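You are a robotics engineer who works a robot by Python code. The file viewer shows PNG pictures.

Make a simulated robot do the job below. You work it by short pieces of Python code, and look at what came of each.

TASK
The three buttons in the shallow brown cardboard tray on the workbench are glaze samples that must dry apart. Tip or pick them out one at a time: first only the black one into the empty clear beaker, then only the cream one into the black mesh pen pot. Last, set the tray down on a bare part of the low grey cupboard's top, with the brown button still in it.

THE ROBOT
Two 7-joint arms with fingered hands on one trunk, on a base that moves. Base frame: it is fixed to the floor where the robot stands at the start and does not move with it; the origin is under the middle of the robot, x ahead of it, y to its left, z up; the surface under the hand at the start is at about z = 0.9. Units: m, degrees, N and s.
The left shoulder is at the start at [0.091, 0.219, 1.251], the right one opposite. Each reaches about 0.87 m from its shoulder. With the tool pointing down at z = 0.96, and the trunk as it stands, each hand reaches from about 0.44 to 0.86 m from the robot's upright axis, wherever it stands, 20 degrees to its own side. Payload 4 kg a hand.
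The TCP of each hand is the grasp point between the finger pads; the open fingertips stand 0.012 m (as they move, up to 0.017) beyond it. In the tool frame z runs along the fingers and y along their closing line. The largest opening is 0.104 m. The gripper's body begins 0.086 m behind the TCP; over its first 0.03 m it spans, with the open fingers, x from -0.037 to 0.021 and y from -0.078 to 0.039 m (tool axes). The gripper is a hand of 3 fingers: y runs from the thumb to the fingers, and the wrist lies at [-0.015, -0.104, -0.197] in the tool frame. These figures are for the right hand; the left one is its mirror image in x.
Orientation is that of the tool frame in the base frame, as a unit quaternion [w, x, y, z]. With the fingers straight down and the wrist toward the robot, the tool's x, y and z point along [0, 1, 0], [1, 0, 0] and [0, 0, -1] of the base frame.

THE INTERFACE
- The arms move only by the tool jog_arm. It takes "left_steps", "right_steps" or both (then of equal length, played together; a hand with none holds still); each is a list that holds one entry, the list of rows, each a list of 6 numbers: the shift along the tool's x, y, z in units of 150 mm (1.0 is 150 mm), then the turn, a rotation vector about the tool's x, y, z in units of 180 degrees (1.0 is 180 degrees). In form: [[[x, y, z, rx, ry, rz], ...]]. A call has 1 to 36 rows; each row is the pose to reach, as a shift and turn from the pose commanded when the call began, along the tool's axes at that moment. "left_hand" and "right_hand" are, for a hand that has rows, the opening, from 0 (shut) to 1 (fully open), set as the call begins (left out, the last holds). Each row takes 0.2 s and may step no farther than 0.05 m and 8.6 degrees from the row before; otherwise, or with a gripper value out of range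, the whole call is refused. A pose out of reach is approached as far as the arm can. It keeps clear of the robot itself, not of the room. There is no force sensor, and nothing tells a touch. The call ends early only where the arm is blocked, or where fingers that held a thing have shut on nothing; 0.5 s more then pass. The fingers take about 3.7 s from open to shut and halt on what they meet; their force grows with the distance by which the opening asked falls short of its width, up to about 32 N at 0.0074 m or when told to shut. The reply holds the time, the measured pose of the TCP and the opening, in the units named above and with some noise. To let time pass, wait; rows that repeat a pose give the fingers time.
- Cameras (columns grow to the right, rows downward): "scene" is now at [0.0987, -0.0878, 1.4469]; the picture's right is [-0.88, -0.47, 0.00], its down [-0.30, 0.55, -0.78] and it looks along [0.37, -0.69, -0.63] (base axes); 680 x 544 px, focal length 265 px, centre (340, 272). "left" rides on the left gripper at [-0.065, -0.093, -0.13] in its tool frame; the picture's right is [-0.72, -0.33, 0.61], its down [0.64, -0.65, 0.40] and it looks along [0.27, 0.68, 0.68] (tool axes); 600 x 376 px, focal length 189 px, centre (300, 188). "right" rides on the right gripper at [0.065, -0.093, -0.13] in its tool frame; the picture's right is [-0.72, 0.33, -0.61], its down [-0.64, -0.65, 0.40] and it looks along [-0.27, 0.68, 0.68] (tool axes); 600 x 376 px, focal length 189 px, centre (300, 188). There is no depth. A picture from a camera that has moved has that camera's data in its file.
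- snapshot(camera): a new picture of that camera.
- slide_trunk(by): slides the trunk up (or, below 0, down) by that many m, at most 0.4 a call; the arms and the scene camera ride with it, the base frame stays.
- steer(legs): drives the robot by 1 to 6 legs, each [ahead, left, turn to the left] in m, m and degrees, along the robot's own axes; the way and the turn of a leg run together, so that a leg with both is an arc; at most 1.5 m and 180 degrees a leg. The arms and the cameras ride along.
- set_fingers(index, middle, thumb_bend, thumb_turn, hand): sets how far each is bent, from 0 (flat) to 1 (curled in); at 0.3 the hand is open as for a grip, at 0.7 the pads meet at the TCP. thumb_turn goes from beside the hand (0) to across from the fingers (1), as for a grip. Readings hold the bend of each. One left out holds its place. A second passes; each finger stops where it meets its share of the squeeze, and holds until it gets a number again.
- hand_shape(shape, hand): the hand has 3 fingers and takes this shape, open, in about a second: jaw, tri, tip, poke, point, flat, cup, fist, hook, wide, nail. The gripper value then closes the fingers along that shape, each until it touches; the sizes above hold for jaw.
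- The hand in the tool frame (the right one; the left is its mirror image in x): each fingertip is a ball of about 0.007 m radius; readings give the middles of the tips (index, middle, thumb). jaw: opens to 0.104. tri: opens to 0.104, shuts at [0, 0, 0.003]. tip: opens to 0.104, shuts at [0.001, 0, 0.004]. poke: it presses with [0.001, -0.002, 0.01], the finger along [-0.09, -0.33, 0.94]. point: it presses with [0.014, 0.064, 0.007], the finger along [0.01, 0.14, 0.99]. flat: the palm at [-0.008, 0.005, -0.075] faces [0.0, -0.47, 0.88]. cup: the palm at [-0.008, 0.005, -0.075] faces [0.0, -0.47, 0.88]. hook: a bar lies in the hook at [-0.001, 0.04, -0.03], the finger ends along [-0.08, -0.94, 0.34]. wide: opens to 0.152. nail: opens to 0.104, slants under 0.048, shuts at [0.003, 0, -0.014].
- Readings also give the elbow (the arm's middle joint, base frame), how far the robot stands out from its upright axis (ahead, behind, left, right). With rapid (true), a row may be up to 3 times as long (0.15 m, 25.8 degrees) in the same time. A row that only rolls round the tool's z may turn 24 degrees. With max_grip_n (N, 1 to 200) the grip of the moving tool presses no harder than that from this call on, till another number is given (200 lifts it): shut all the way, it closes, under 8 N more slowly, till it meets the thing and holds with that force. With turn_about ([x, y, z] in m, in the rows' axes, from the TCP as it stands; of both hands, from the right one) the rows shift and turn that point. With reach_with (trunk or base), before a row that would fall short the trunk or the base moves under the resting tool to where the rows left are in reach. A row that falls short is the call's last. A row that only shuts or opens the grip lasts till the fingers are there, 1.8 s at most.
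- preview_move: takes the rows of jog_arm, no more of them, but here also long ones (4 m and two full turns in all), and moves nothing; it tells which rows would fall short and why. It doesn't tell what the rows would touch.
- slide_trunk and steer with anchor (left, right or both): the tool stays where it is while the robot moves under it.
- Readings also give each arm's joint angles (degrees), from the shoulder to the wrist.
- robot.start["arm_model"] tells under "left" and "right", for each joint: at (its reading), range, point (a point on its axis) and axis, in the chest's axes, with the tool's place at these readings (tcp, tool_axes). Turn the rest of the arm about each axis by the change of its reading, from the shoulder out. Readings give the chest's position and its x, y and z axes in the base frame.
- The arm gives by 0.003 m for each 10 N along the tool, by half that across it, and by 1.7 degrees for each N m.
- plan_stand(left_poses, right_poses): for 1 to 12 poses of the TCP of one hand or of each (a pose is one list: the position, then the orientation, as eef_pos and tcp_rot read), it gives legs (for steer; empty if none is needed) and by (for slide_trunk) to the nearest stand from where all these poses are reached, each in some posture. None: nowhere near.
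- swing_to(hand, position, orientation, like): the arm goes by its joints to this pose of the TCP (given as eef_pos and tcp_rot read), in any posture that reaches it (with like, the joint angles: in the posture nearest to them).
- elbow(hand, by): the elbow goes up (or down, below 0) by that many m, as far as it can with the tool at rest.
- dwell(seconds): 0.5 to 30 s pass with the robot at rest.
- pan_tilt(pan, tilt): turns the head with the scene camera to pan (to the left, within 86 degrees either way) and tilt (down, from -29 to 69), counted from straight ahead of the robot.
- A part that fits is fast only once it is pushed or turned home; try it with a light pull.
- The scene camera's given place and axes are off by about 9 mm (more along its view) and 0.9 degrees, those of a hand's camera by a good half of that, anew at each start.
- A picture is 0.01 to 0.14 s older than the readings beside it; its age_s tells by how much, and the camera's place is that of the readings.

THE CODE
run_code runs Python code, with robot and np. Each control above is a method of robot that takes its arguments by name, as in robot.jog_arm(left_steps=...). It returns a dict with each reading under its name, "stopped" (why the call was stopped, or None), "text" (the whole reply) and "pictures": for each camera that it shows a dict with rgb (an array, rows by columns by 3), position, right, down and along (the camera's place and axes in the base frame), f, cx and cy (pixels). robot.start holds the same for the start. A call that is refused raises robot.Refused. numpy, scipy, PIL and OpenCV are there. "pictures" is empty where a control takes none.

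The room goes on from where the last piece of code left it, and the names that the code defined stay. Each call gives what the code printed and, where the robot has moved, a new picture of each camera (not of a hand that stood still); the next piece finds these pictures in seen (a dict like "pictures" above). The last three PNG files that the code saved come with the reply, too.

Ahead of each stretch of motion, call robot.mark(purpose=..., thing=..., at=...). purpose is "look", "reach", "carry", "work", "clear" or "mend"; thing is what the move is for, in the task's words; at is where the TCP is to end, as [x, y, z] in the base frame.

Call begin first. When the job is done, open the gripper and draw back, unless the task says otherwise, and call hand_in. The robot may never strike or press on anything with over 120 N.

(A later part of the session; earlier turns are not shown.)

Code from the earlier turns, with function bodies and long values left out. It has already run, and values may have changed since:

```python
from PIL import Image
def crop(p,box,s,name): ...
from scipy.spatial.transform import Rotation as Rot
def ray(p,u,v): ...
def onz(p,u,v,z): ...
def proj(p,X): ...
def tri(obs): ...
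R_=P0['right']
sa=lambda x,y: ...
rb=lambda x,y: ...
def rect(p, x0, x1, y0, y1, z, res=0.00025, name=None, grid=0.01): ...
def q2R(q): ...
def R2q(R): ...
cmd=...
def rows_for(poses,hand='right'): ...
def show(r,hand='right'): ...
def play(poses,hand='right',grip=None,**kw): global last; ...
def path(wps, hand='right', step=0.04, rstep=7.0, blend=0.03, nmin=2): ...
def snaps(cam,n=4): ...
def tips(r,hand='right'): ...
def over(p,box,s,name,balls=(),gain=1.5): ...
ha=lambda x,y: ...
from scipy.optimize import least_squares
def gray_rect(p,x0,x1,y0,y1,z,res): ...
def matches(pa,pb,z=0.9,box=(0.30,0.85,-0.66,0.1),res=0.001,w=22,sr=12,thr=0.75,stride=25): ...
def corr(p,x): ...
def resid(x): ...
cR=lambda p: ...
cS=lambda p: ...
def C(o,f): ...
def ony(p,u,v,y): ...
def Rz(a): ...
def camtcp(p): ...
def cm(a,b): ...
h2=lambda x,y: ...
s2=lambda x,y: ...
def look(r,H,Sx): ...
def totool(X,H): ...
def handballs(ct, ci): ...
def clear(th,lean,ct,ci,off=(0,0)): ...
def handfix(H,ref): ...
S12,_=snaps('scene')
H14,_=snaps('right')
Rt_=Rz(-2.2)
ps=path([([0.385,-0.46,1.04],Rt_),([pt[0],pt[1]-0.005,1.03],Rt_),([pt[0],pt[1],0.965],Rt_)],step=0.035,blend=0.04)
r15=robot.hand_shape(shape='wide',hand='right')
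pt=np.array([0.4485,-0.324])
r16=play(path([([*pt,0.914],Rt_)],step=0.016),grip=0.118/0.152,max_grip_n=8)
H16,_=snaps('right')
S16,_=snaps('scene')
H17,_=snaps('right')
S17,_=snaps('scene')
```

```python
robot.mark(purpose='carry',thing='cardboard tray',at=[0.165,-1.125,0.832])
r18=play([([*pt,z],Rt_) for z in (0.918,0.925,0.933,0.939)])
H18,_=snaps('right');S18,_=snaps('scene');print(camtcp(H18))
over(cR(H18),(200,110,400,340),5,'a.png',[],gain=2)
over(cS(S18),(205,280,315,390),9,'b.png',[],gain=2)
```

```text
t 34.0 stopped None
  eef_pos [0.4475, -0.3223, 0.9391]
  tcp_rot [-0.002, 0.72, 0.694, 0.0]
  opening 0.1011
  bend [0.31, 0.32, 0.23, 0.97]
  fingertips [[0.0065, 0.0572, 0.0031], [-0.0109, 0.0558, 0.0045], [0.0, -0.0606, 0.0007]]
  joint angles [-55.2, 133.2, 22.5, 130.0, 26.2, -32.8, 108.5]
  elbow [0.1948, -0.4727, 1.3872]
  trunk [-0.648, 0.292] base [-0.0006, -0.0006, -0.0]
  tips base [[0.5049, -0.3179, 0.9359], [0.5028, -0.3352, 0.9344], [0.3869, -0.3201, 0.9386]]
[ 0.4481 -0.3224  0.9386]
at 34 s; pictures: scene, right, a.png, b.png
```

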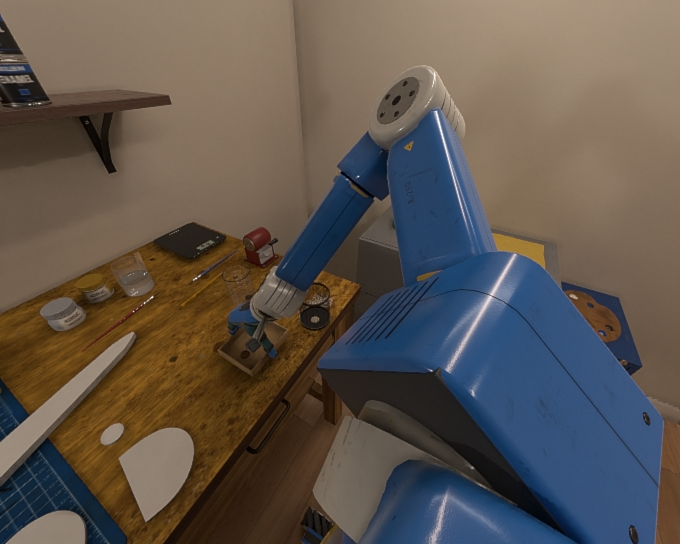

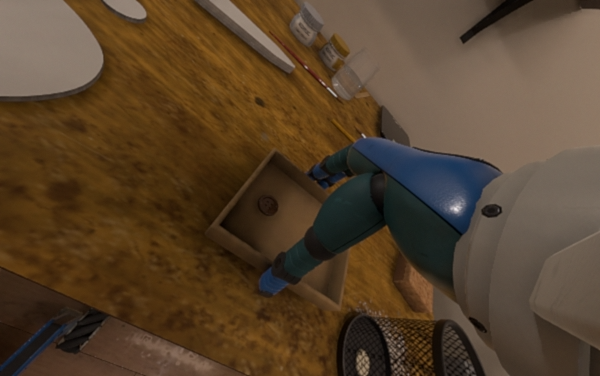

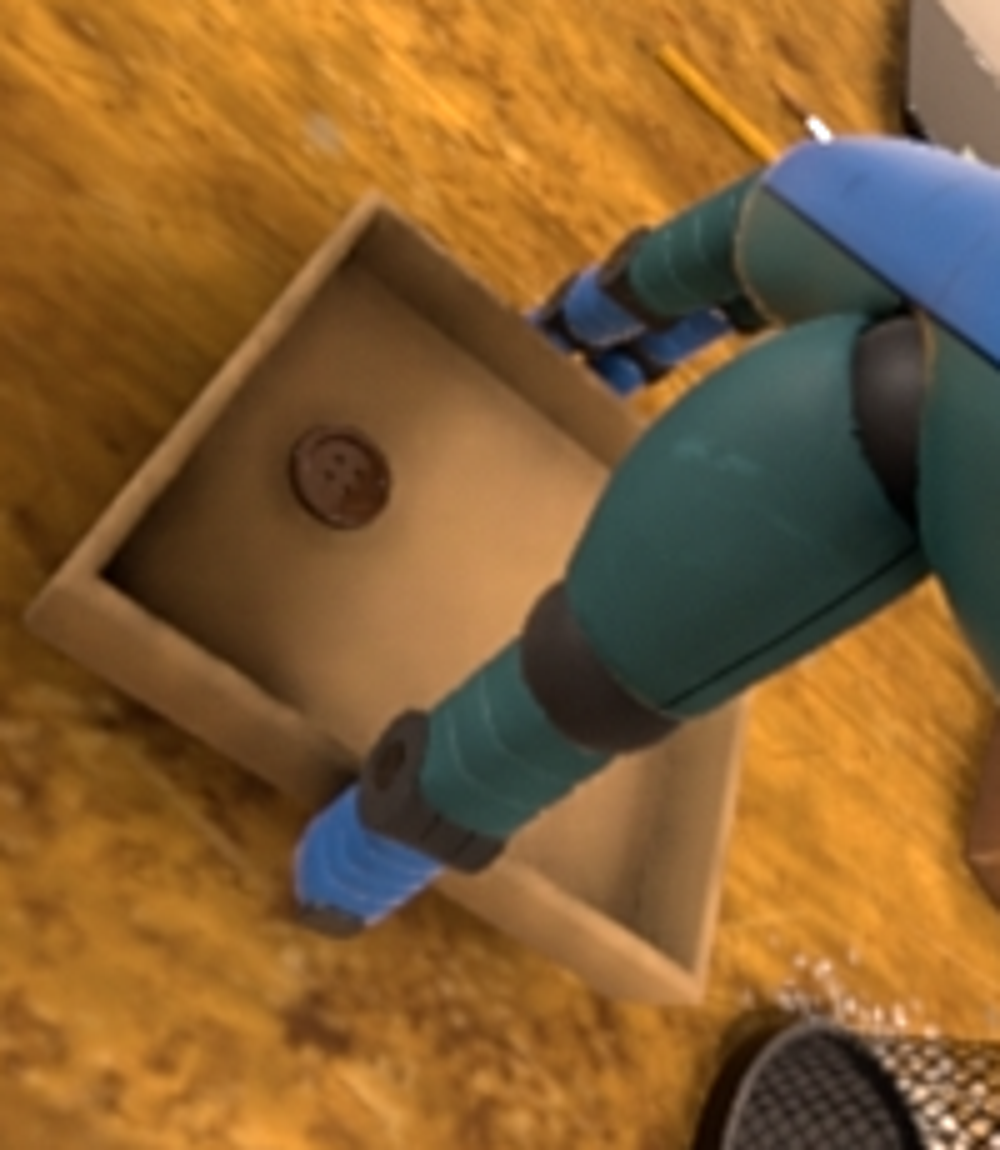

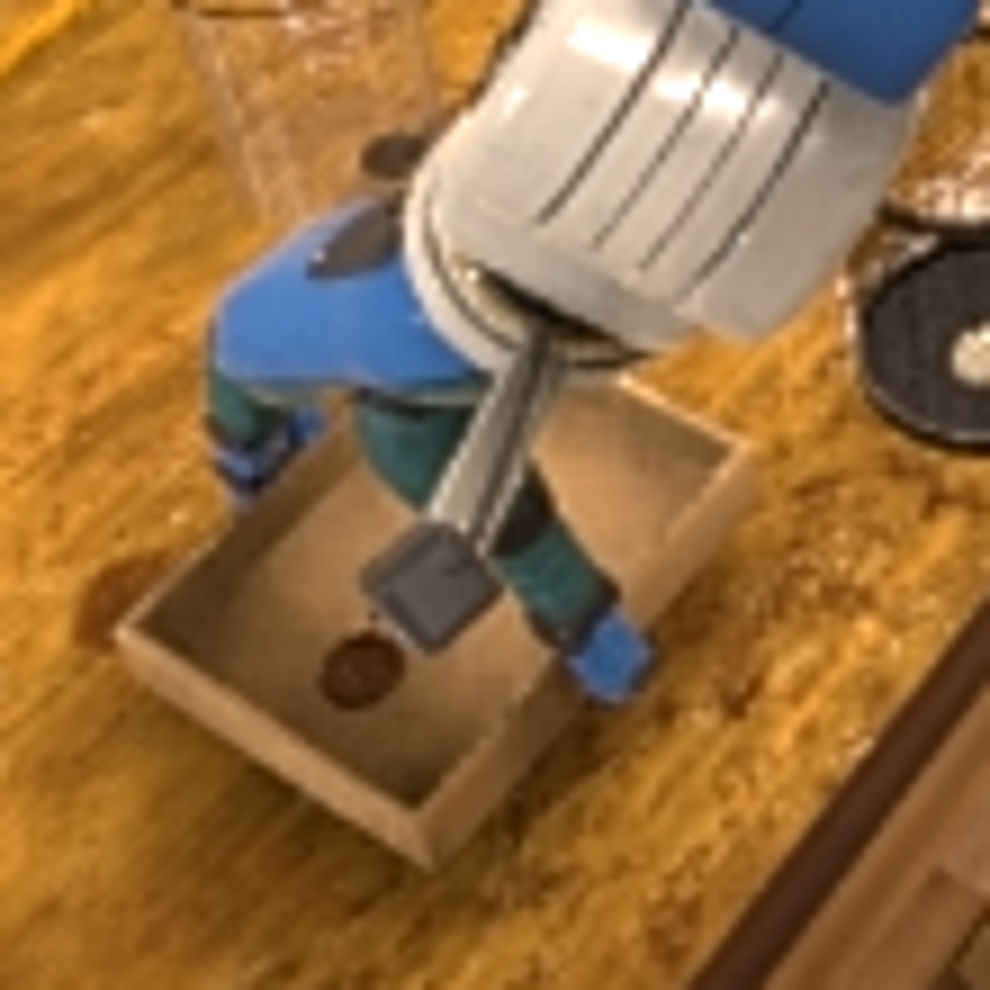

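```python
ps=path([([0.448,-0.33,1.02],Rz(-4)),([0.448,-0.36,1.06],Rz(-10))],step=0.025,blend=0.03)
rest=[([0.40,-0.58,1.06],Rz(-45)),([0.30,-0.72,1.05],Rz(-75)),([0.20,-0.76,1.0],Rz(-92)),([0.20,-0.76,0.828],Rz(-92))]
print(robot.preview_move(right_steps=[rows_for(ps+rest)])['text'])
r19=play(ps)
H19,_=snaps('right');S19,_=snaps('scene');print(camtcp(H19))
over(cR(H19),(200,110,400,340),5,'a.png',[],gain=2)
```

```text
every row is in reach
right fingertips at the last pose, as now bent (base frame): [[0.202, -0.816, 0.826], [0.185, -0.813, 0.825], [0.2, -0.697, 0.828]]
t 36.5 stopped None
  eef_pos [0.4442, -0.3581, 1.0603]
  tcp_rot [-0.001, 0.767, 0.642, 0.002]
  opening 0.1004
  bend [0.3, 0.33, 0.23, 0.97]
  fingertips [[0.0059, 0.0586, 0.0029], [-0.0109, 0.0558, 0.0045], [0.0, -0.0606, 0.0007]]
  joint angles [0.7, 131.9, -14.6, 135.7, 67.6, -32.7, 78.1]
  elbow [0.0988, -0.4684, 1.4397]
  trunk [-0.648, 0.292] base [-0.0006, -0.0006, -0.0]
  tips base [[0.5029, -0.3626, 1.0575], [0.4972, -0.3786, 1.0558], [0.3845, -0.3474, 1.0595]]
[ 0.4443 -0.359   1.0583]
at 37 s; pictures: scene, right, a.png
```

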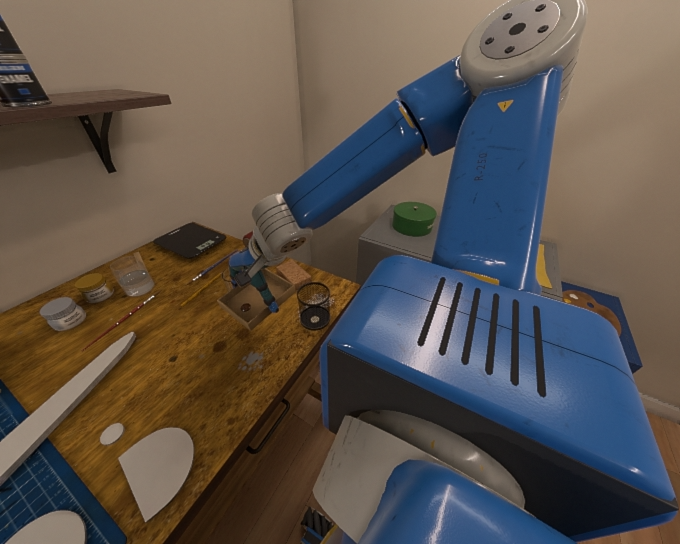

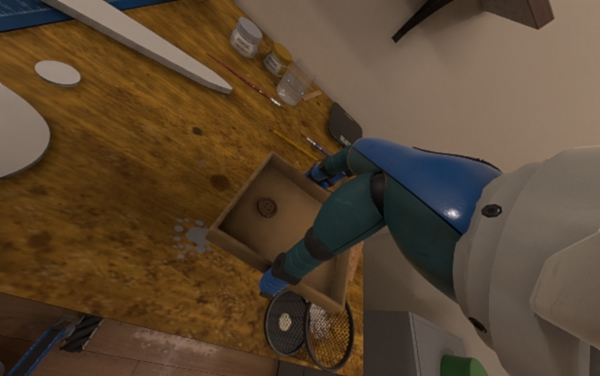

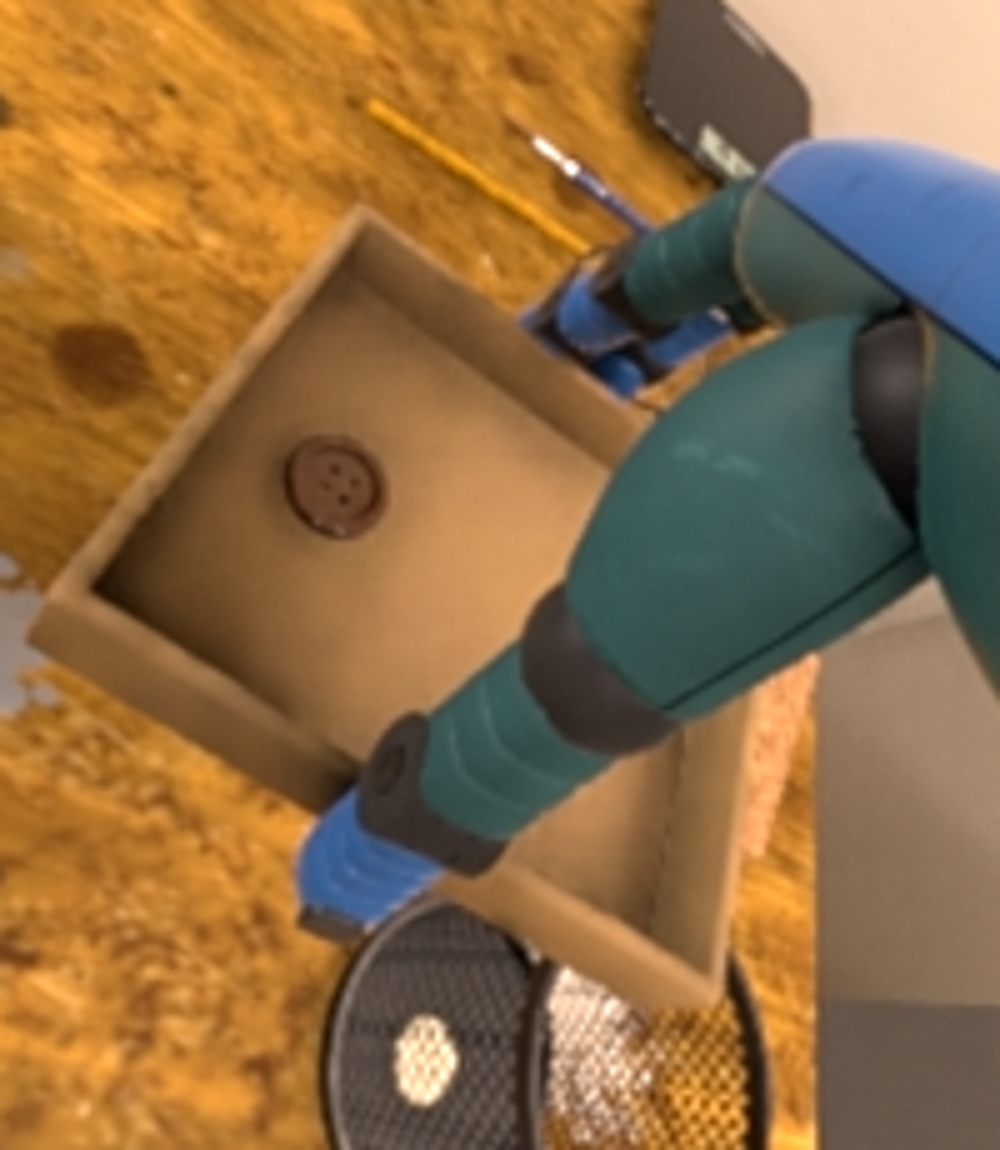

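```python
Hc=cR({'position':np.array([0.065,-0.093,-0.13]),'right':np.array([-0.7201,0.3267,-0.6121]),'down':np.array([-0.6399,-0.6537,0.4039]),'along':np.array([-0.2682,0.6826,0.6798]),'f':188.6,'cx':300,'cy':188})
# tray model, origin at the rim's middle, tool-like axes (z down)
model=np.array([[0.0625,0.0515,0],[0.0595,-0.0485,0],[-0.0625,-0.0515,0],[0.033,0.0,0.0147],[0.0625,-0.0515,0.0215]])
obsT={'17':[(378,180),(108,570),(691,1002),(342,471),(30,607)],'18':[(372,190),(101,579),(701,1004),(340,477),(24,619)],'19':[(358,203),(90,592),(719,1004),(335,486),(27,638)]}
def fitT(o):
    uv=np.array(o)/5+[200,110]
    def f(x): return np.concatenate([proj(Hc,Rot.from_rotvec(x[3:]).apply(m)+x[:3])-u for m,u in zip(model,uv)])
    s=least_squares(f,np.r_[0,0,-0.007,0,0,0]);return s.x,np.abs(s.fun).max()
for k,o in obsT.items():
    x,e=fitT(o);print(k,x[:3],np.degrees(x[3:]),e,'rim at thumb',Rot.from_rotvec(x[3:]).apply([0,-0.0515,0])+x[:3],'at index',Rot.from_rotvec(x[3:]).apply([0.008,0.0515,0])+x[:3])
ims=[]
for H in (H17,H18,H19):
    ims.append(np.vstack([np.array(Image.fromarray(np.clip(H['rgb']*2.6,0,255).astype(np.uint8)).crop(b).resize((480,480),Image.BICUBIC)) for b in [(295,150,343,198),(252,252,300,300)]]))
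Image.fromarray(np.hstack(ims)).save('a.png')
over(cS(S19),(205,240,315,340),9,'b.png',[],gain=2)
```

```text
17 [-0.0035  0.0015 -0.0045] [1.3607 1.5301 0.0196] 1.0136950599183479 rim at thumb [-0.0035 -0.05   -0.0057] at index [ 0.0045  0.053  -0.0035]
18 [-0.0035  0.0009 -0.0043] [ 1.5798 -0.3872 -0.1216] 0.8485234465261726 rim at thumb [-0.0036 -0.0506 -0.0057] at index [ 0.0046  0.0524 -0.0028]
19 [-0.0035  0.0008 -0.0038] [ 1.3646 -4.596  -0.4479] 1.1755242568943913 rim at thumb [-0.0039 -0.0506 -0.0051] at index [ 0.0048  0.0523 -0.0019]
at 37 s; pictures: a.png, b.png
```

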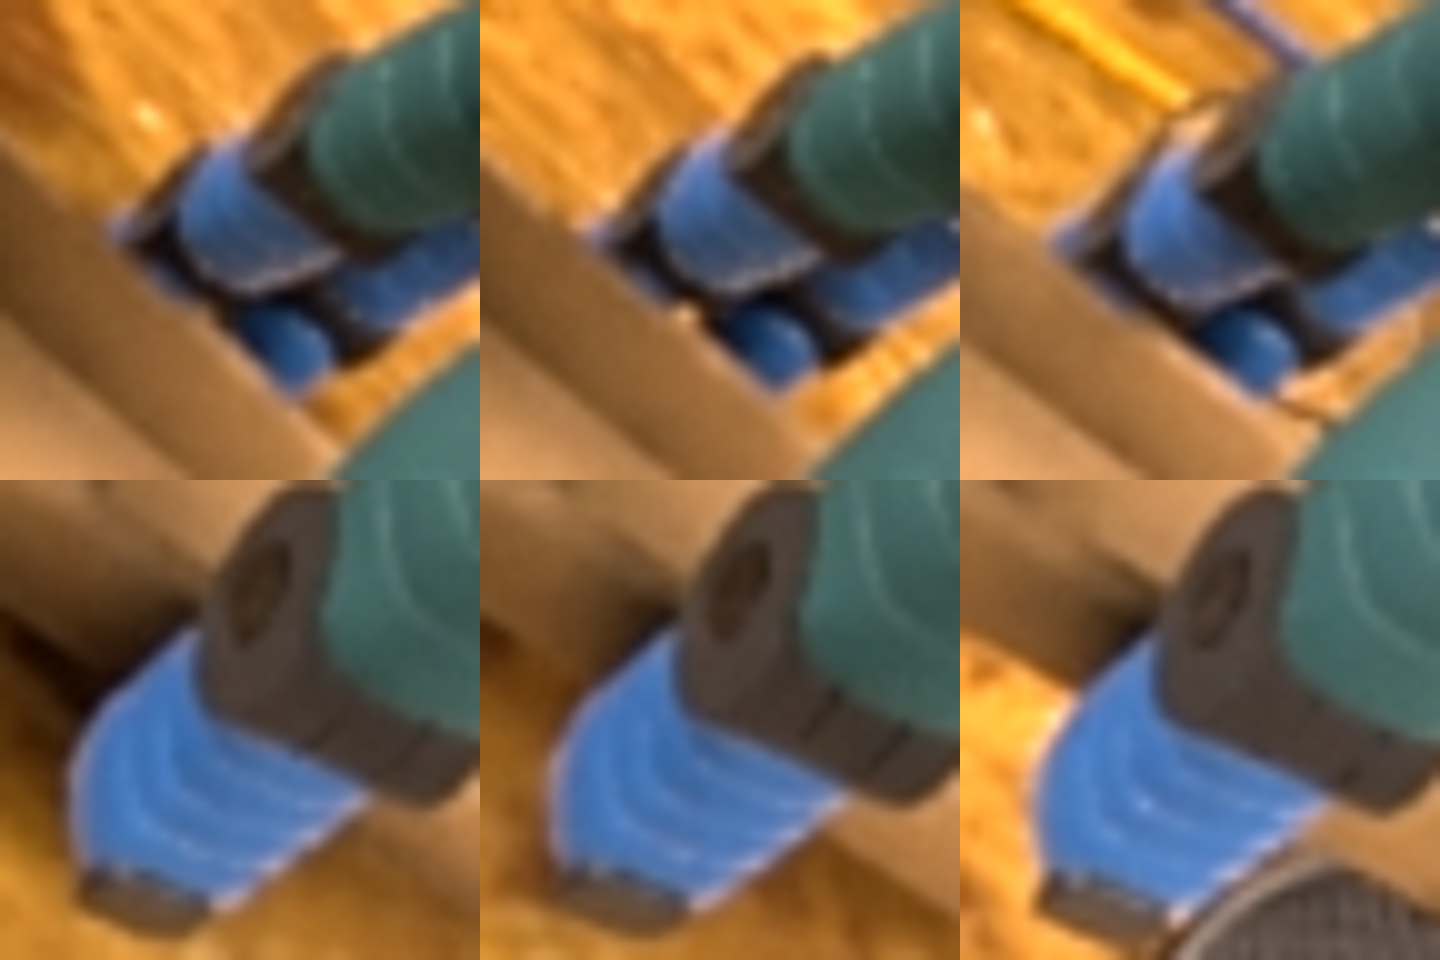

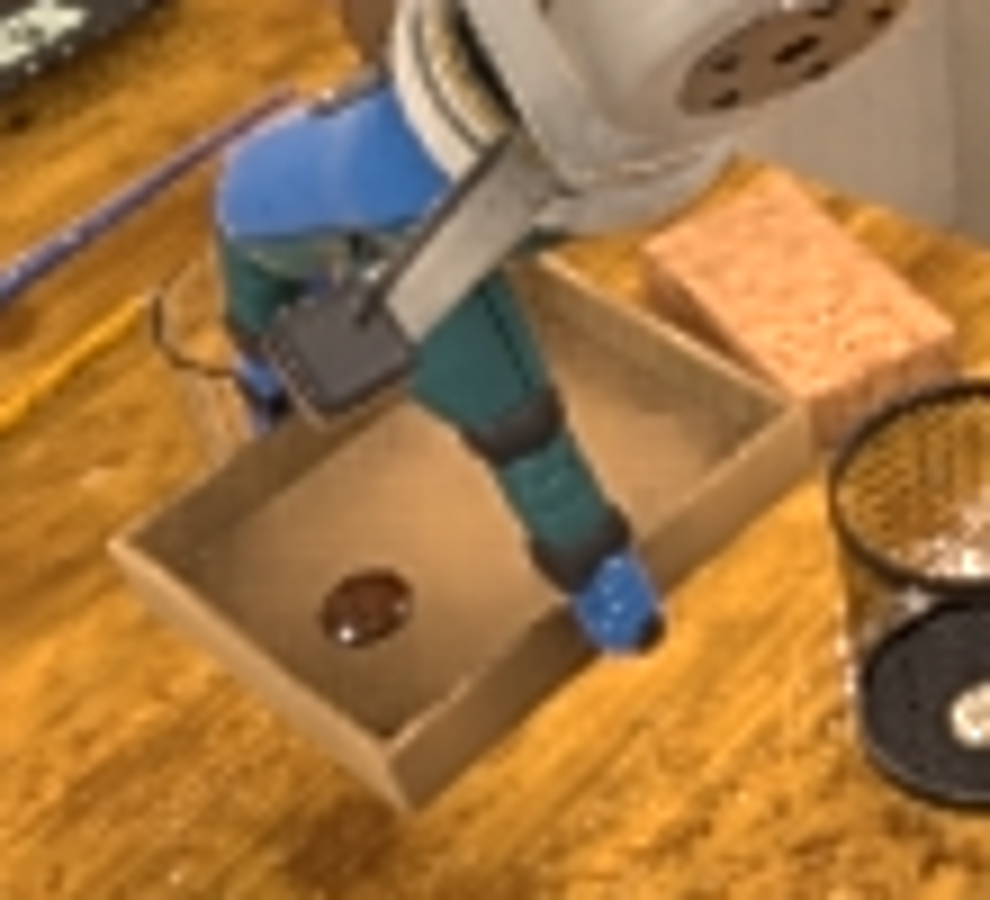

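```python
def Rr(th,roll): return Rz(th)*Rot.from_euler('y',roll,degrees=True)
r20=play([([0.448,-0.364,1.06],Rr(-12,3)),([0.448,-0.369,1.06],Rr(-15,6)),([0.448,-0.372,1.06],Rr(-16,7))],max_grip_n=4)
H20,_=snaps('right');print(camtcp(H20))
over(cR(H20),(200,110,400,340),5,'a.png',[],gain=2)
```

```text
t 37.6 stopped None
  eef_pos [0.4464, -0.3689, 1.0606]
  tcp_rot [-0.038, 0.797, 0.601, 0.051]
  opening 0.1019
  bend [0.3, 0.33, 0.34, 0.97]
  fingertips [[0.0057, 0.0584, 0.0034], [-0.0109, 0.0557, 0.0044], [-0.0007, -0.0614, 0.0011]]
  joint angles [6.5, 132.2, -23.4, 134.8, 68.7, -27.5, 82.3]
  elbow [0.0866, -0.4667, 1.4419]
  trunk [-0.648, 0.292] base [-0.0006, -0.0006, -0.0]
  tips base [[0.5042, -0.3791, 1.058], [0.4971, -0.3941, 1.0549], [0.3872, -0.3525, 1.0594]]
[ 0.4458 -0.3695  1.0609]
at 38 s; pictures: scene, right, a.png
```

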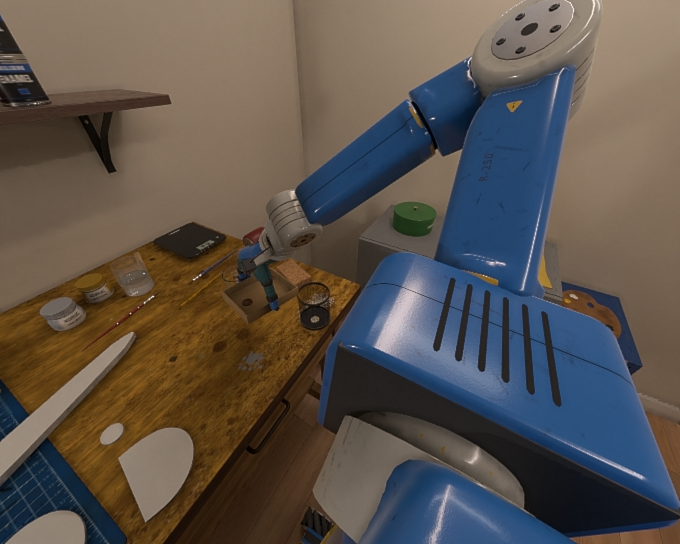

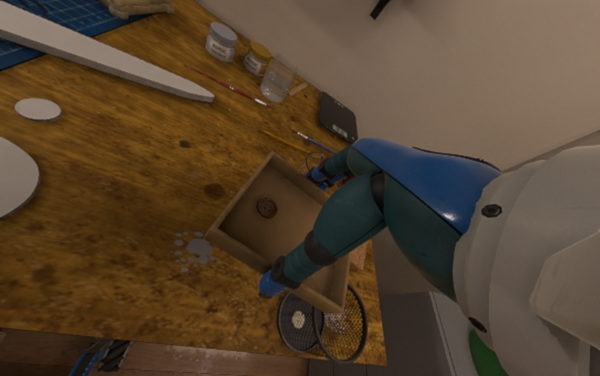

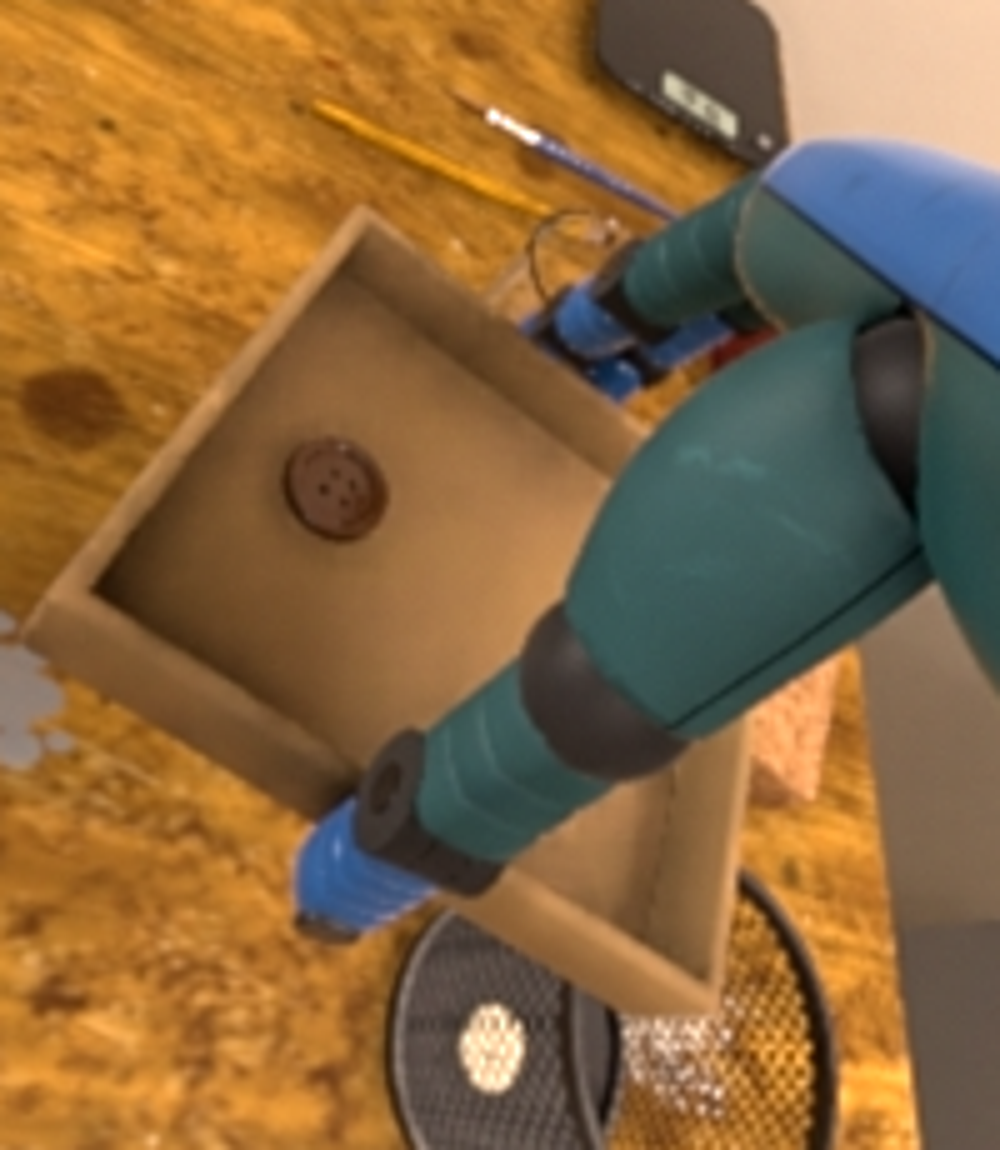

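```python
obsT['20']=[(360,204),(89,593),(718,1014),(336,488),(22,636)]
x,e=fitT(obsT['20']);print(x[:3],np.degrees(x[3:]),e)
ps=path([([0.41,-0.57,1.06],Rr(-45,6)),([0.31,-0.715,1.04],Rr(-74,6)),([0.205,-0.76,0.97],Rr(-91,6))],step=0.04,rstep=7,blend=0.08)
pv=robot.preview_move(right_steps=[rows_for(ps+[([0.205,-0.76,0.828],Rr(-91,6))])])['text'];print(len(ps),pv)
assert 'every row is in reach' in pv
r21=play(ps)
H21,_=snaps('right');S21,_=snaps('scene');print(camtcp(H21),r21['stands out'])
over(cR(H21),(200,110,400,340),5,'a.png',[],gain=2)
ims=[rect(p,-0.6,0.7,-1.2,0.1,0.0,res=0.002,grid=0.2) for p in (cR(H21),cS(S21))]
Image.fromarray(np.hstack(ims)).save('b.png')
```

```text
[-0.0036 -0.0003 -0.0044] [ 1.8162 -3.9004 -0.0142] 0.9845784959350681
15 every row is in reach
right fingertips at the last pose, as now bent (base frame): [[0.209, -0.816, 0.826], [0.192, -0.813, 0.823], [0.205, -0.696, 0.828]]
t 41.4 stopped None
  eef_pos [0.2031, -0.758, 0.9724]
  tcp_rot [0.002, 0.999, -0.009, 0.051]
  opening 0.1028
  bend [0.3, 0.33, 0.34, 0.97]
  fingertips [[0.0064, 0.059, 0.0026], [-0.0109, 0.0557, 0.0044], [-0.0007, -0.0614, 0.0011]]
  joint angles [16.0, 131.3, -83.9, 104.4, 58.1, -20.0, 122.8]
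  elbow [0.0512, -0.488, 1.4177]
  trunk [-0.648, 0.292] base [-0.0006, -0.0006, -0.0]
  tips base [[0.2087, -0.8171, 0.9706], [0.1917, -0.8135, 0.9671], [0.2036, -0.6966, 0.971]]
[ 0.2038 -0.7583  0.9719] [0.686, 0.305, 0.308, 0.834]
at 41 s; pictures: scene, right, a.png, b.png
```

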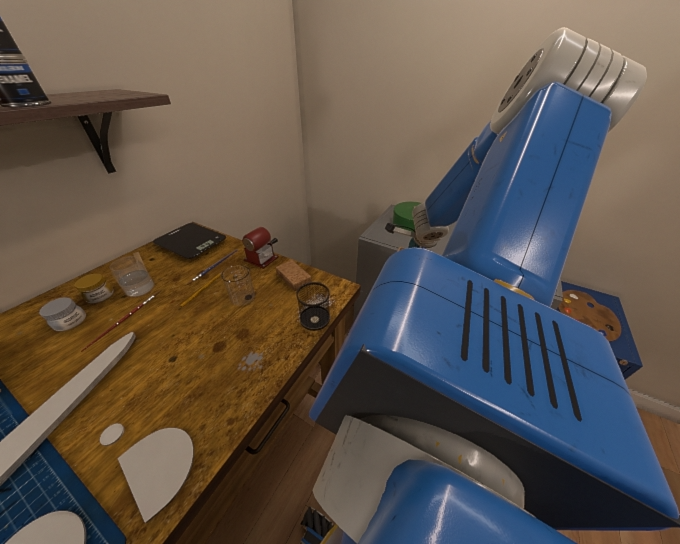

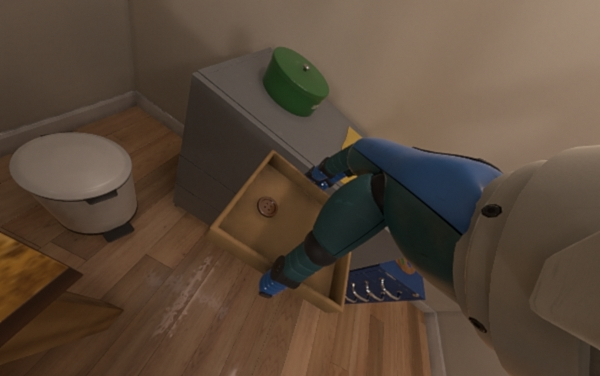

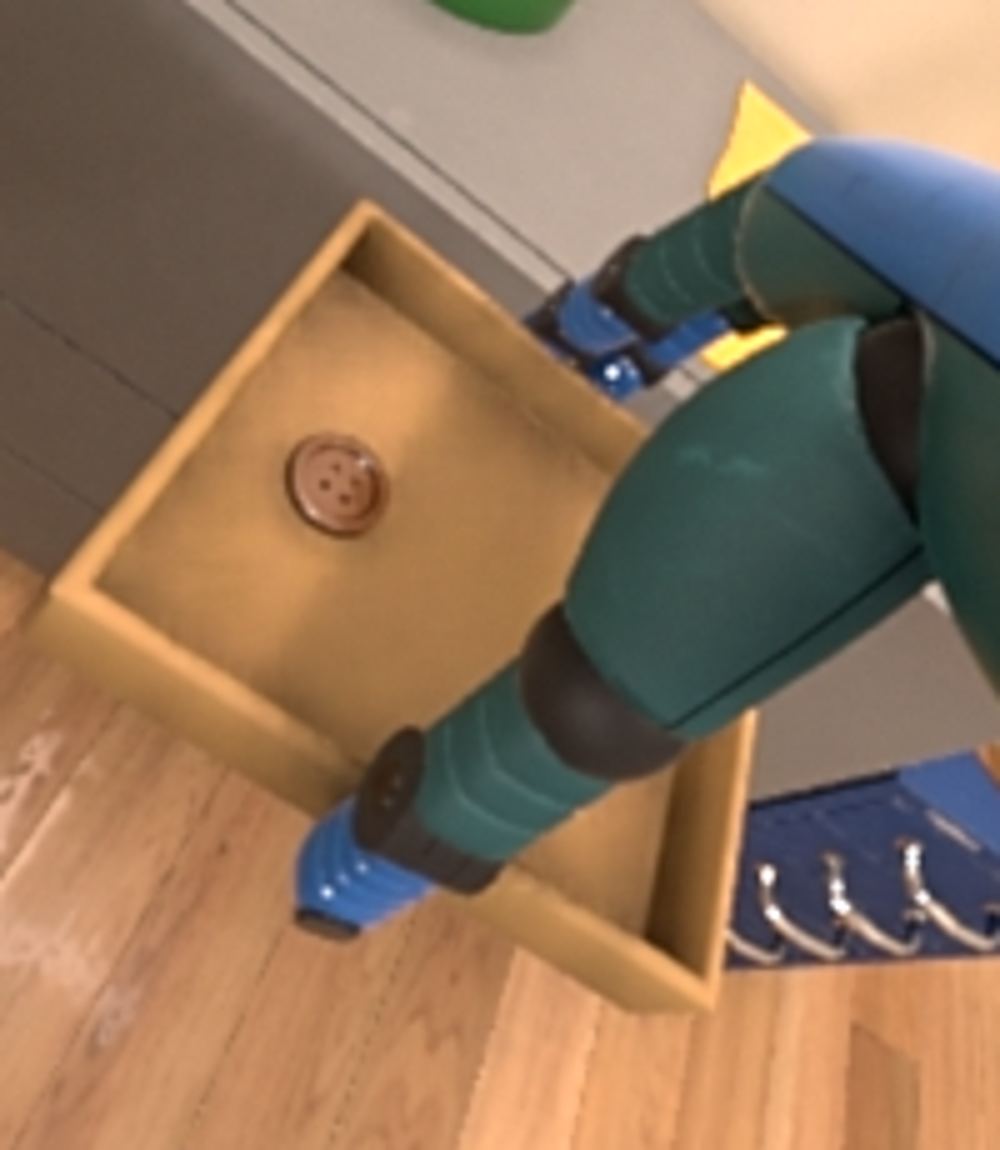

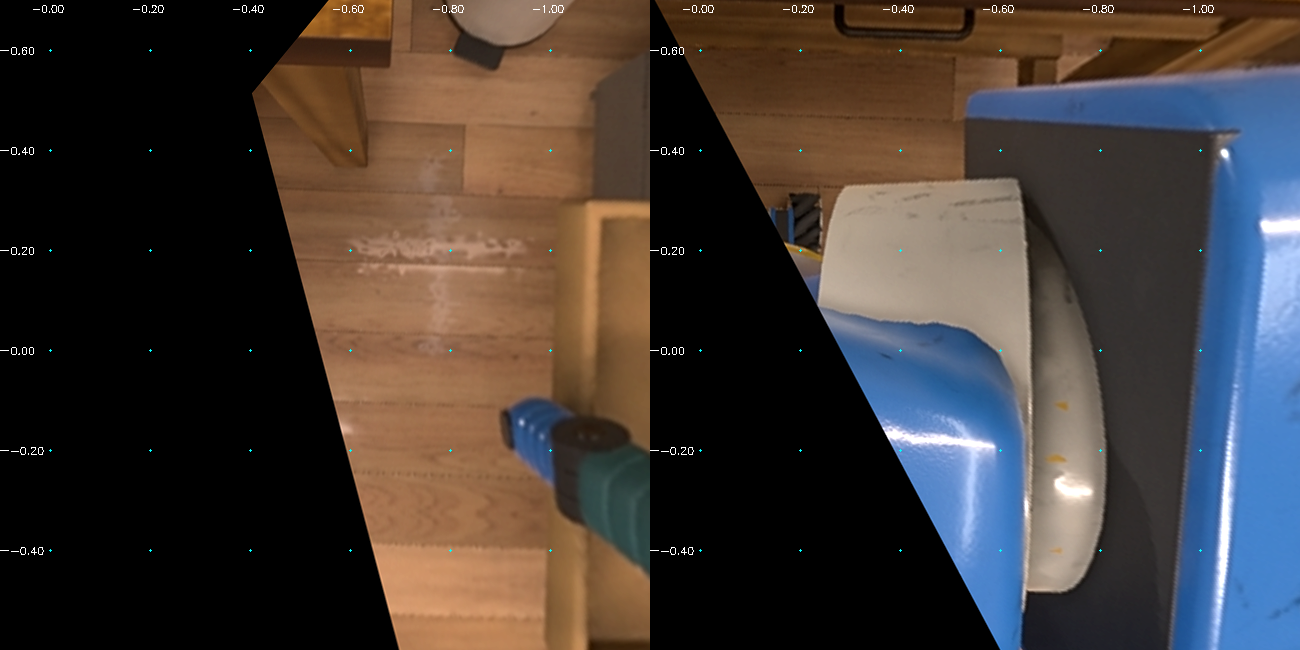

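```python
over(cR(H21),(180,35,380,185),6,'a.png',[(np.array([0.5028,-1.0333,0.8169]),0.003)],gain=1.8)
print(tri([(cS(S12),359,238),(cR(R_),220+697/6,280+193/6),(cR(H14),330+553/7,280+204/7),(cR(H21),192.5,73)]))
print('cloth',tri([(cS(S12),340+512/4,180+192/4),(cR(H21),200+746/5,110+80/5)]))
rect(cR(H21),0.0,0.55,-1.45,-0.98,0.818,res=0.0006,grid=0.05,name='b.png');
```

```text
(array([ 0.5097, -1.0523,  0.8013]), [0.0011, 0.0015, 0.002, 0.0023])
cloth (array([ 0.0778, -1.4065,  0.8004]), [0.0028, 0.0028])
at 41 s; pictures: a.png, b.png
```

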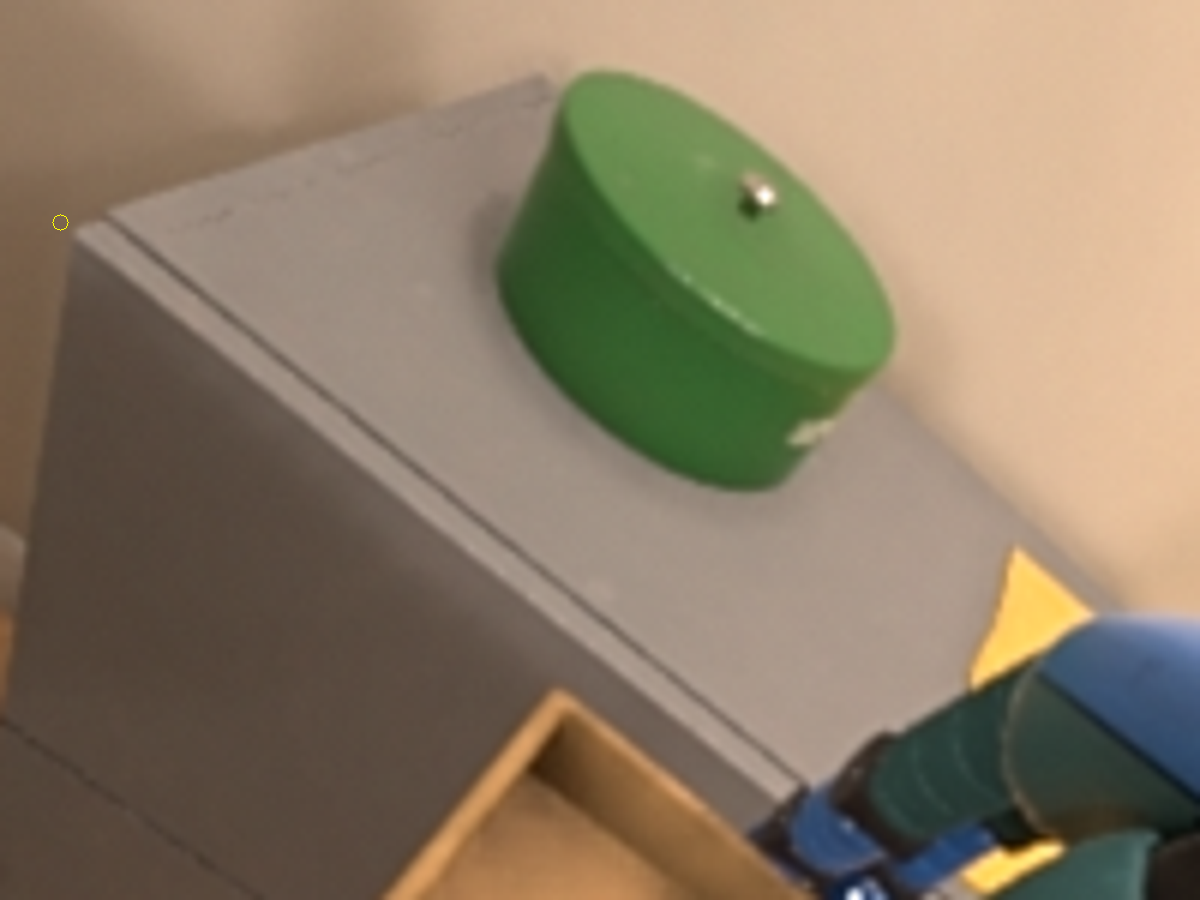

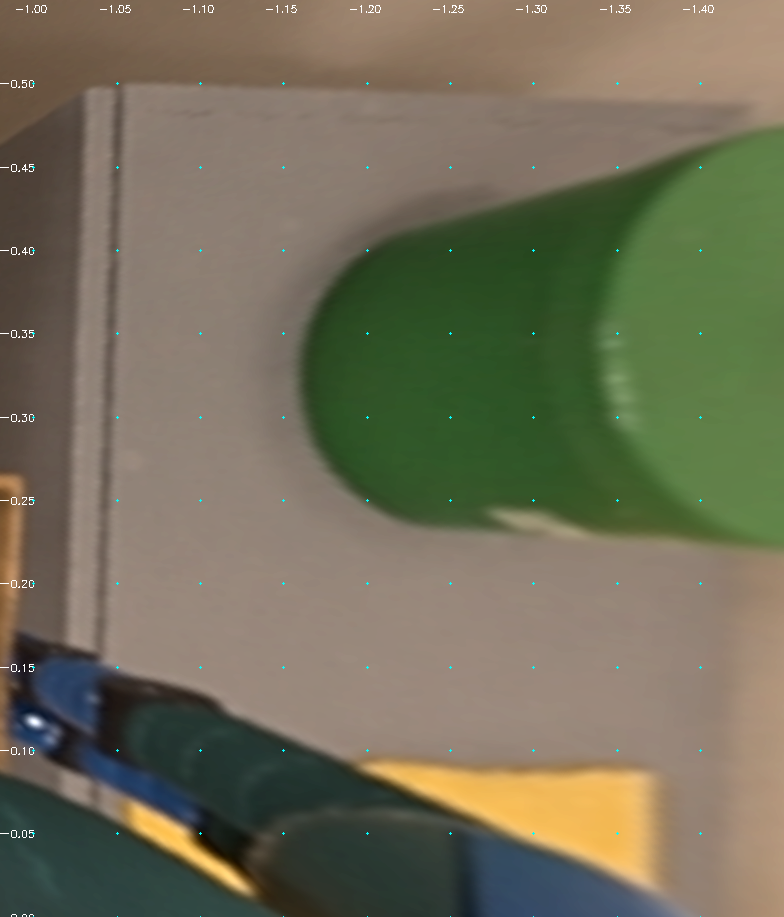

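```python
robot.mark(purpose='carry',thing='cardboard tray',at=[0.177,-1.135,0.816])
r22=robot.steer(legs=[[-0.028,-0.377,0]]);show(r22);print(r22['text'][:300])
H22,_=snaps('right');S22,_=snaps('scene');print(camtcp(H22))
over(cR(H22),(200,110,400,340),5,'a.png',[],gain=1.6)
ims=[rect(p,0.0,0.55,-1.47,-1.0,0.801,res=0.0008,grid=0.05) for p in (cR(H21),cR(H22))]
Image.fromarray(np.hstack(ims)).save('b.png')
```

```text
t 44.4 stopped None
  eef_pos [0.1731, -1.1417, 0.9704]
  tcp_rot [0.0, 0.999, -0.011, 0.052]
  opening 0.1025
  bend [0.3, 0.33, 0.34, 0.97]
  fingertips [[0.0064, 0.059, 0.0026], [-0.0112, 0.0557, 0.004], [0.0004, -0.0612, 0.0014]]
  joint angles [15.8, 131.2, -83.7, 104.2, 58.8, -19.7, 122.2]
  elbow [0.021, -0.8687, 1.4193]
  trunk [-0.648, 0.292] base [-0.0269, -0.3824, 0.2]
  tips base [[0.1784, -1.2008, 0.9684], [0.1612, -1.1971, 0.9652], [0.175, -1.0805, 0.9691]]
t: 44.4
left_eef_pos: [0.581, -0.4363, 1.2535]
left_tcp_rot: [-0.002, 0.709, 0.705, 0.001]
left_opening: 0.1036
left_shape: jaw
left_bend: [0.3, 0.3, 0.3, 0.97]
left_fingertips: [[-0.0051, 0.0583, 0.0031], [0.011, 0.059, 0.0037], [0.0003, -0.0594, 0.0031]]
left_joint angles: [84.7, 13.8, -27.5, 81.7
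[ 0.1728 -1.1431  0.971 ]
at 44 s; pictures: scene, right, left, a.png, b.png
```

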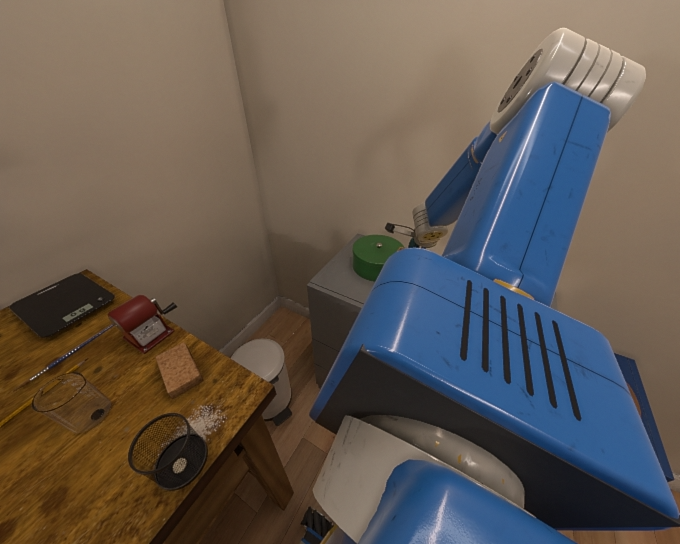

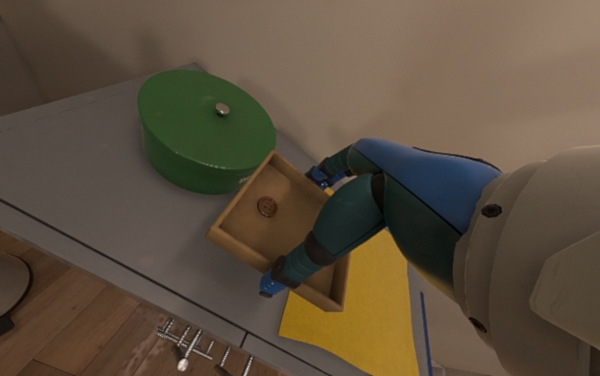

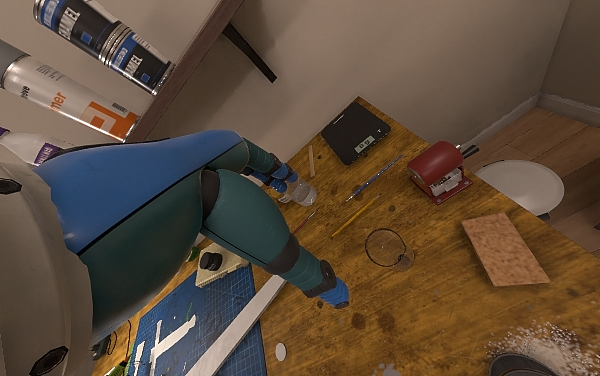

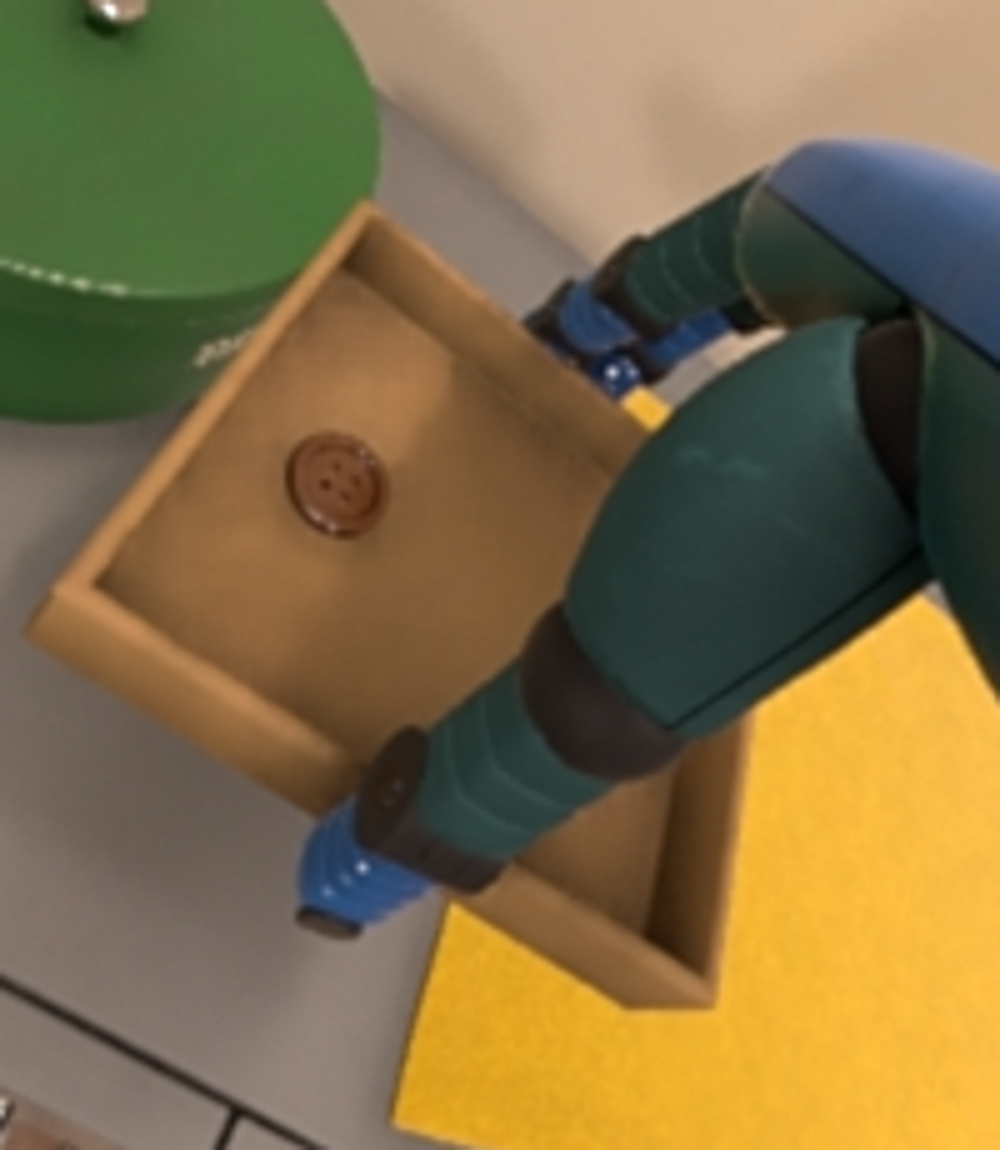

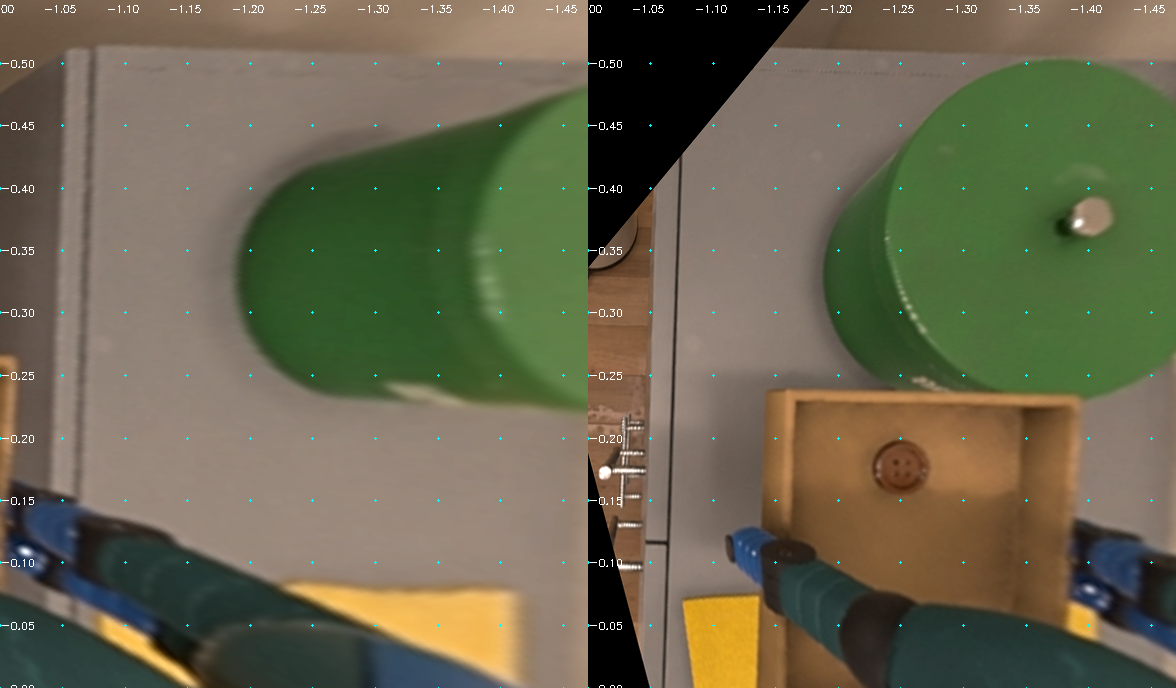

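```python
cmd['right']=[np.array([0.1747,-1.144,0.970]),Rr(-91.2,6)]
Rs_=Rr(-91.2,5);pd=np.array([0.178,-1.139])
ps=path([([*pd,0.90],Rs_),([*pd,0.823],Rs_)],step=0.025)
pv=robot.preview_move(right_steps=[rows_for(ps+[([*pd,0.81],Rs_)])])['text'];print(len(ps),pv)
assert 'every row is in reach' in pv
r23=play(ps)
H23,_=snaps('right');print(camtcp(H23))
over(cR(H23),(200,110,400,340),5,'a.png',[],gain=1.6)
ims=[rect(p,0.0,0.40,-1.33,-1.0,0.801,res=0.0005,grid=0.05) for p in (cR(H22),cR(H23))]
Image.fromarray(np.hstack(ims)).save('b.png')
```

```text
8 every row is in reach
right fingertips at the last pose, as now bent (base frame): [[0.181, -1.195, 0.809], [0.165, -1.192, 0.807], [0.178, -1.075, 0.811]]
t 46.5 stopped None
  eef_pos [0.1742, -1.1346, 0.8262]
  tcp_rot [0.002, 0.999, -0.01, 0.045]
  opening 0.1025
  bend [0.3, 0.33, 0.34, 0.97]
  fingertips [[0.0064, 0.059, 0.0026], [-0.0112, 0.0557, 0.004], [0.0004, -0.0612, 0.0014]]
  joint angles [19.4, 109.3, -93.0, 94.1, 28.4, -25.4, 152.1]
  elbow [0.0503, -0.9183, 1.3107]
  trunk [-0.648, 0.292] base [-0.0268, -0.382, 0.2]
  tips base [[0.1796, -1.1937, 0.8244], [0.1623, -1.1901, 0.8214], [0.176, -1.0734, 0.8247]]
[ 0.1756 -1.1357  0.8265]
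at 47 s; pictures: scene, right, a.png, b.png
```

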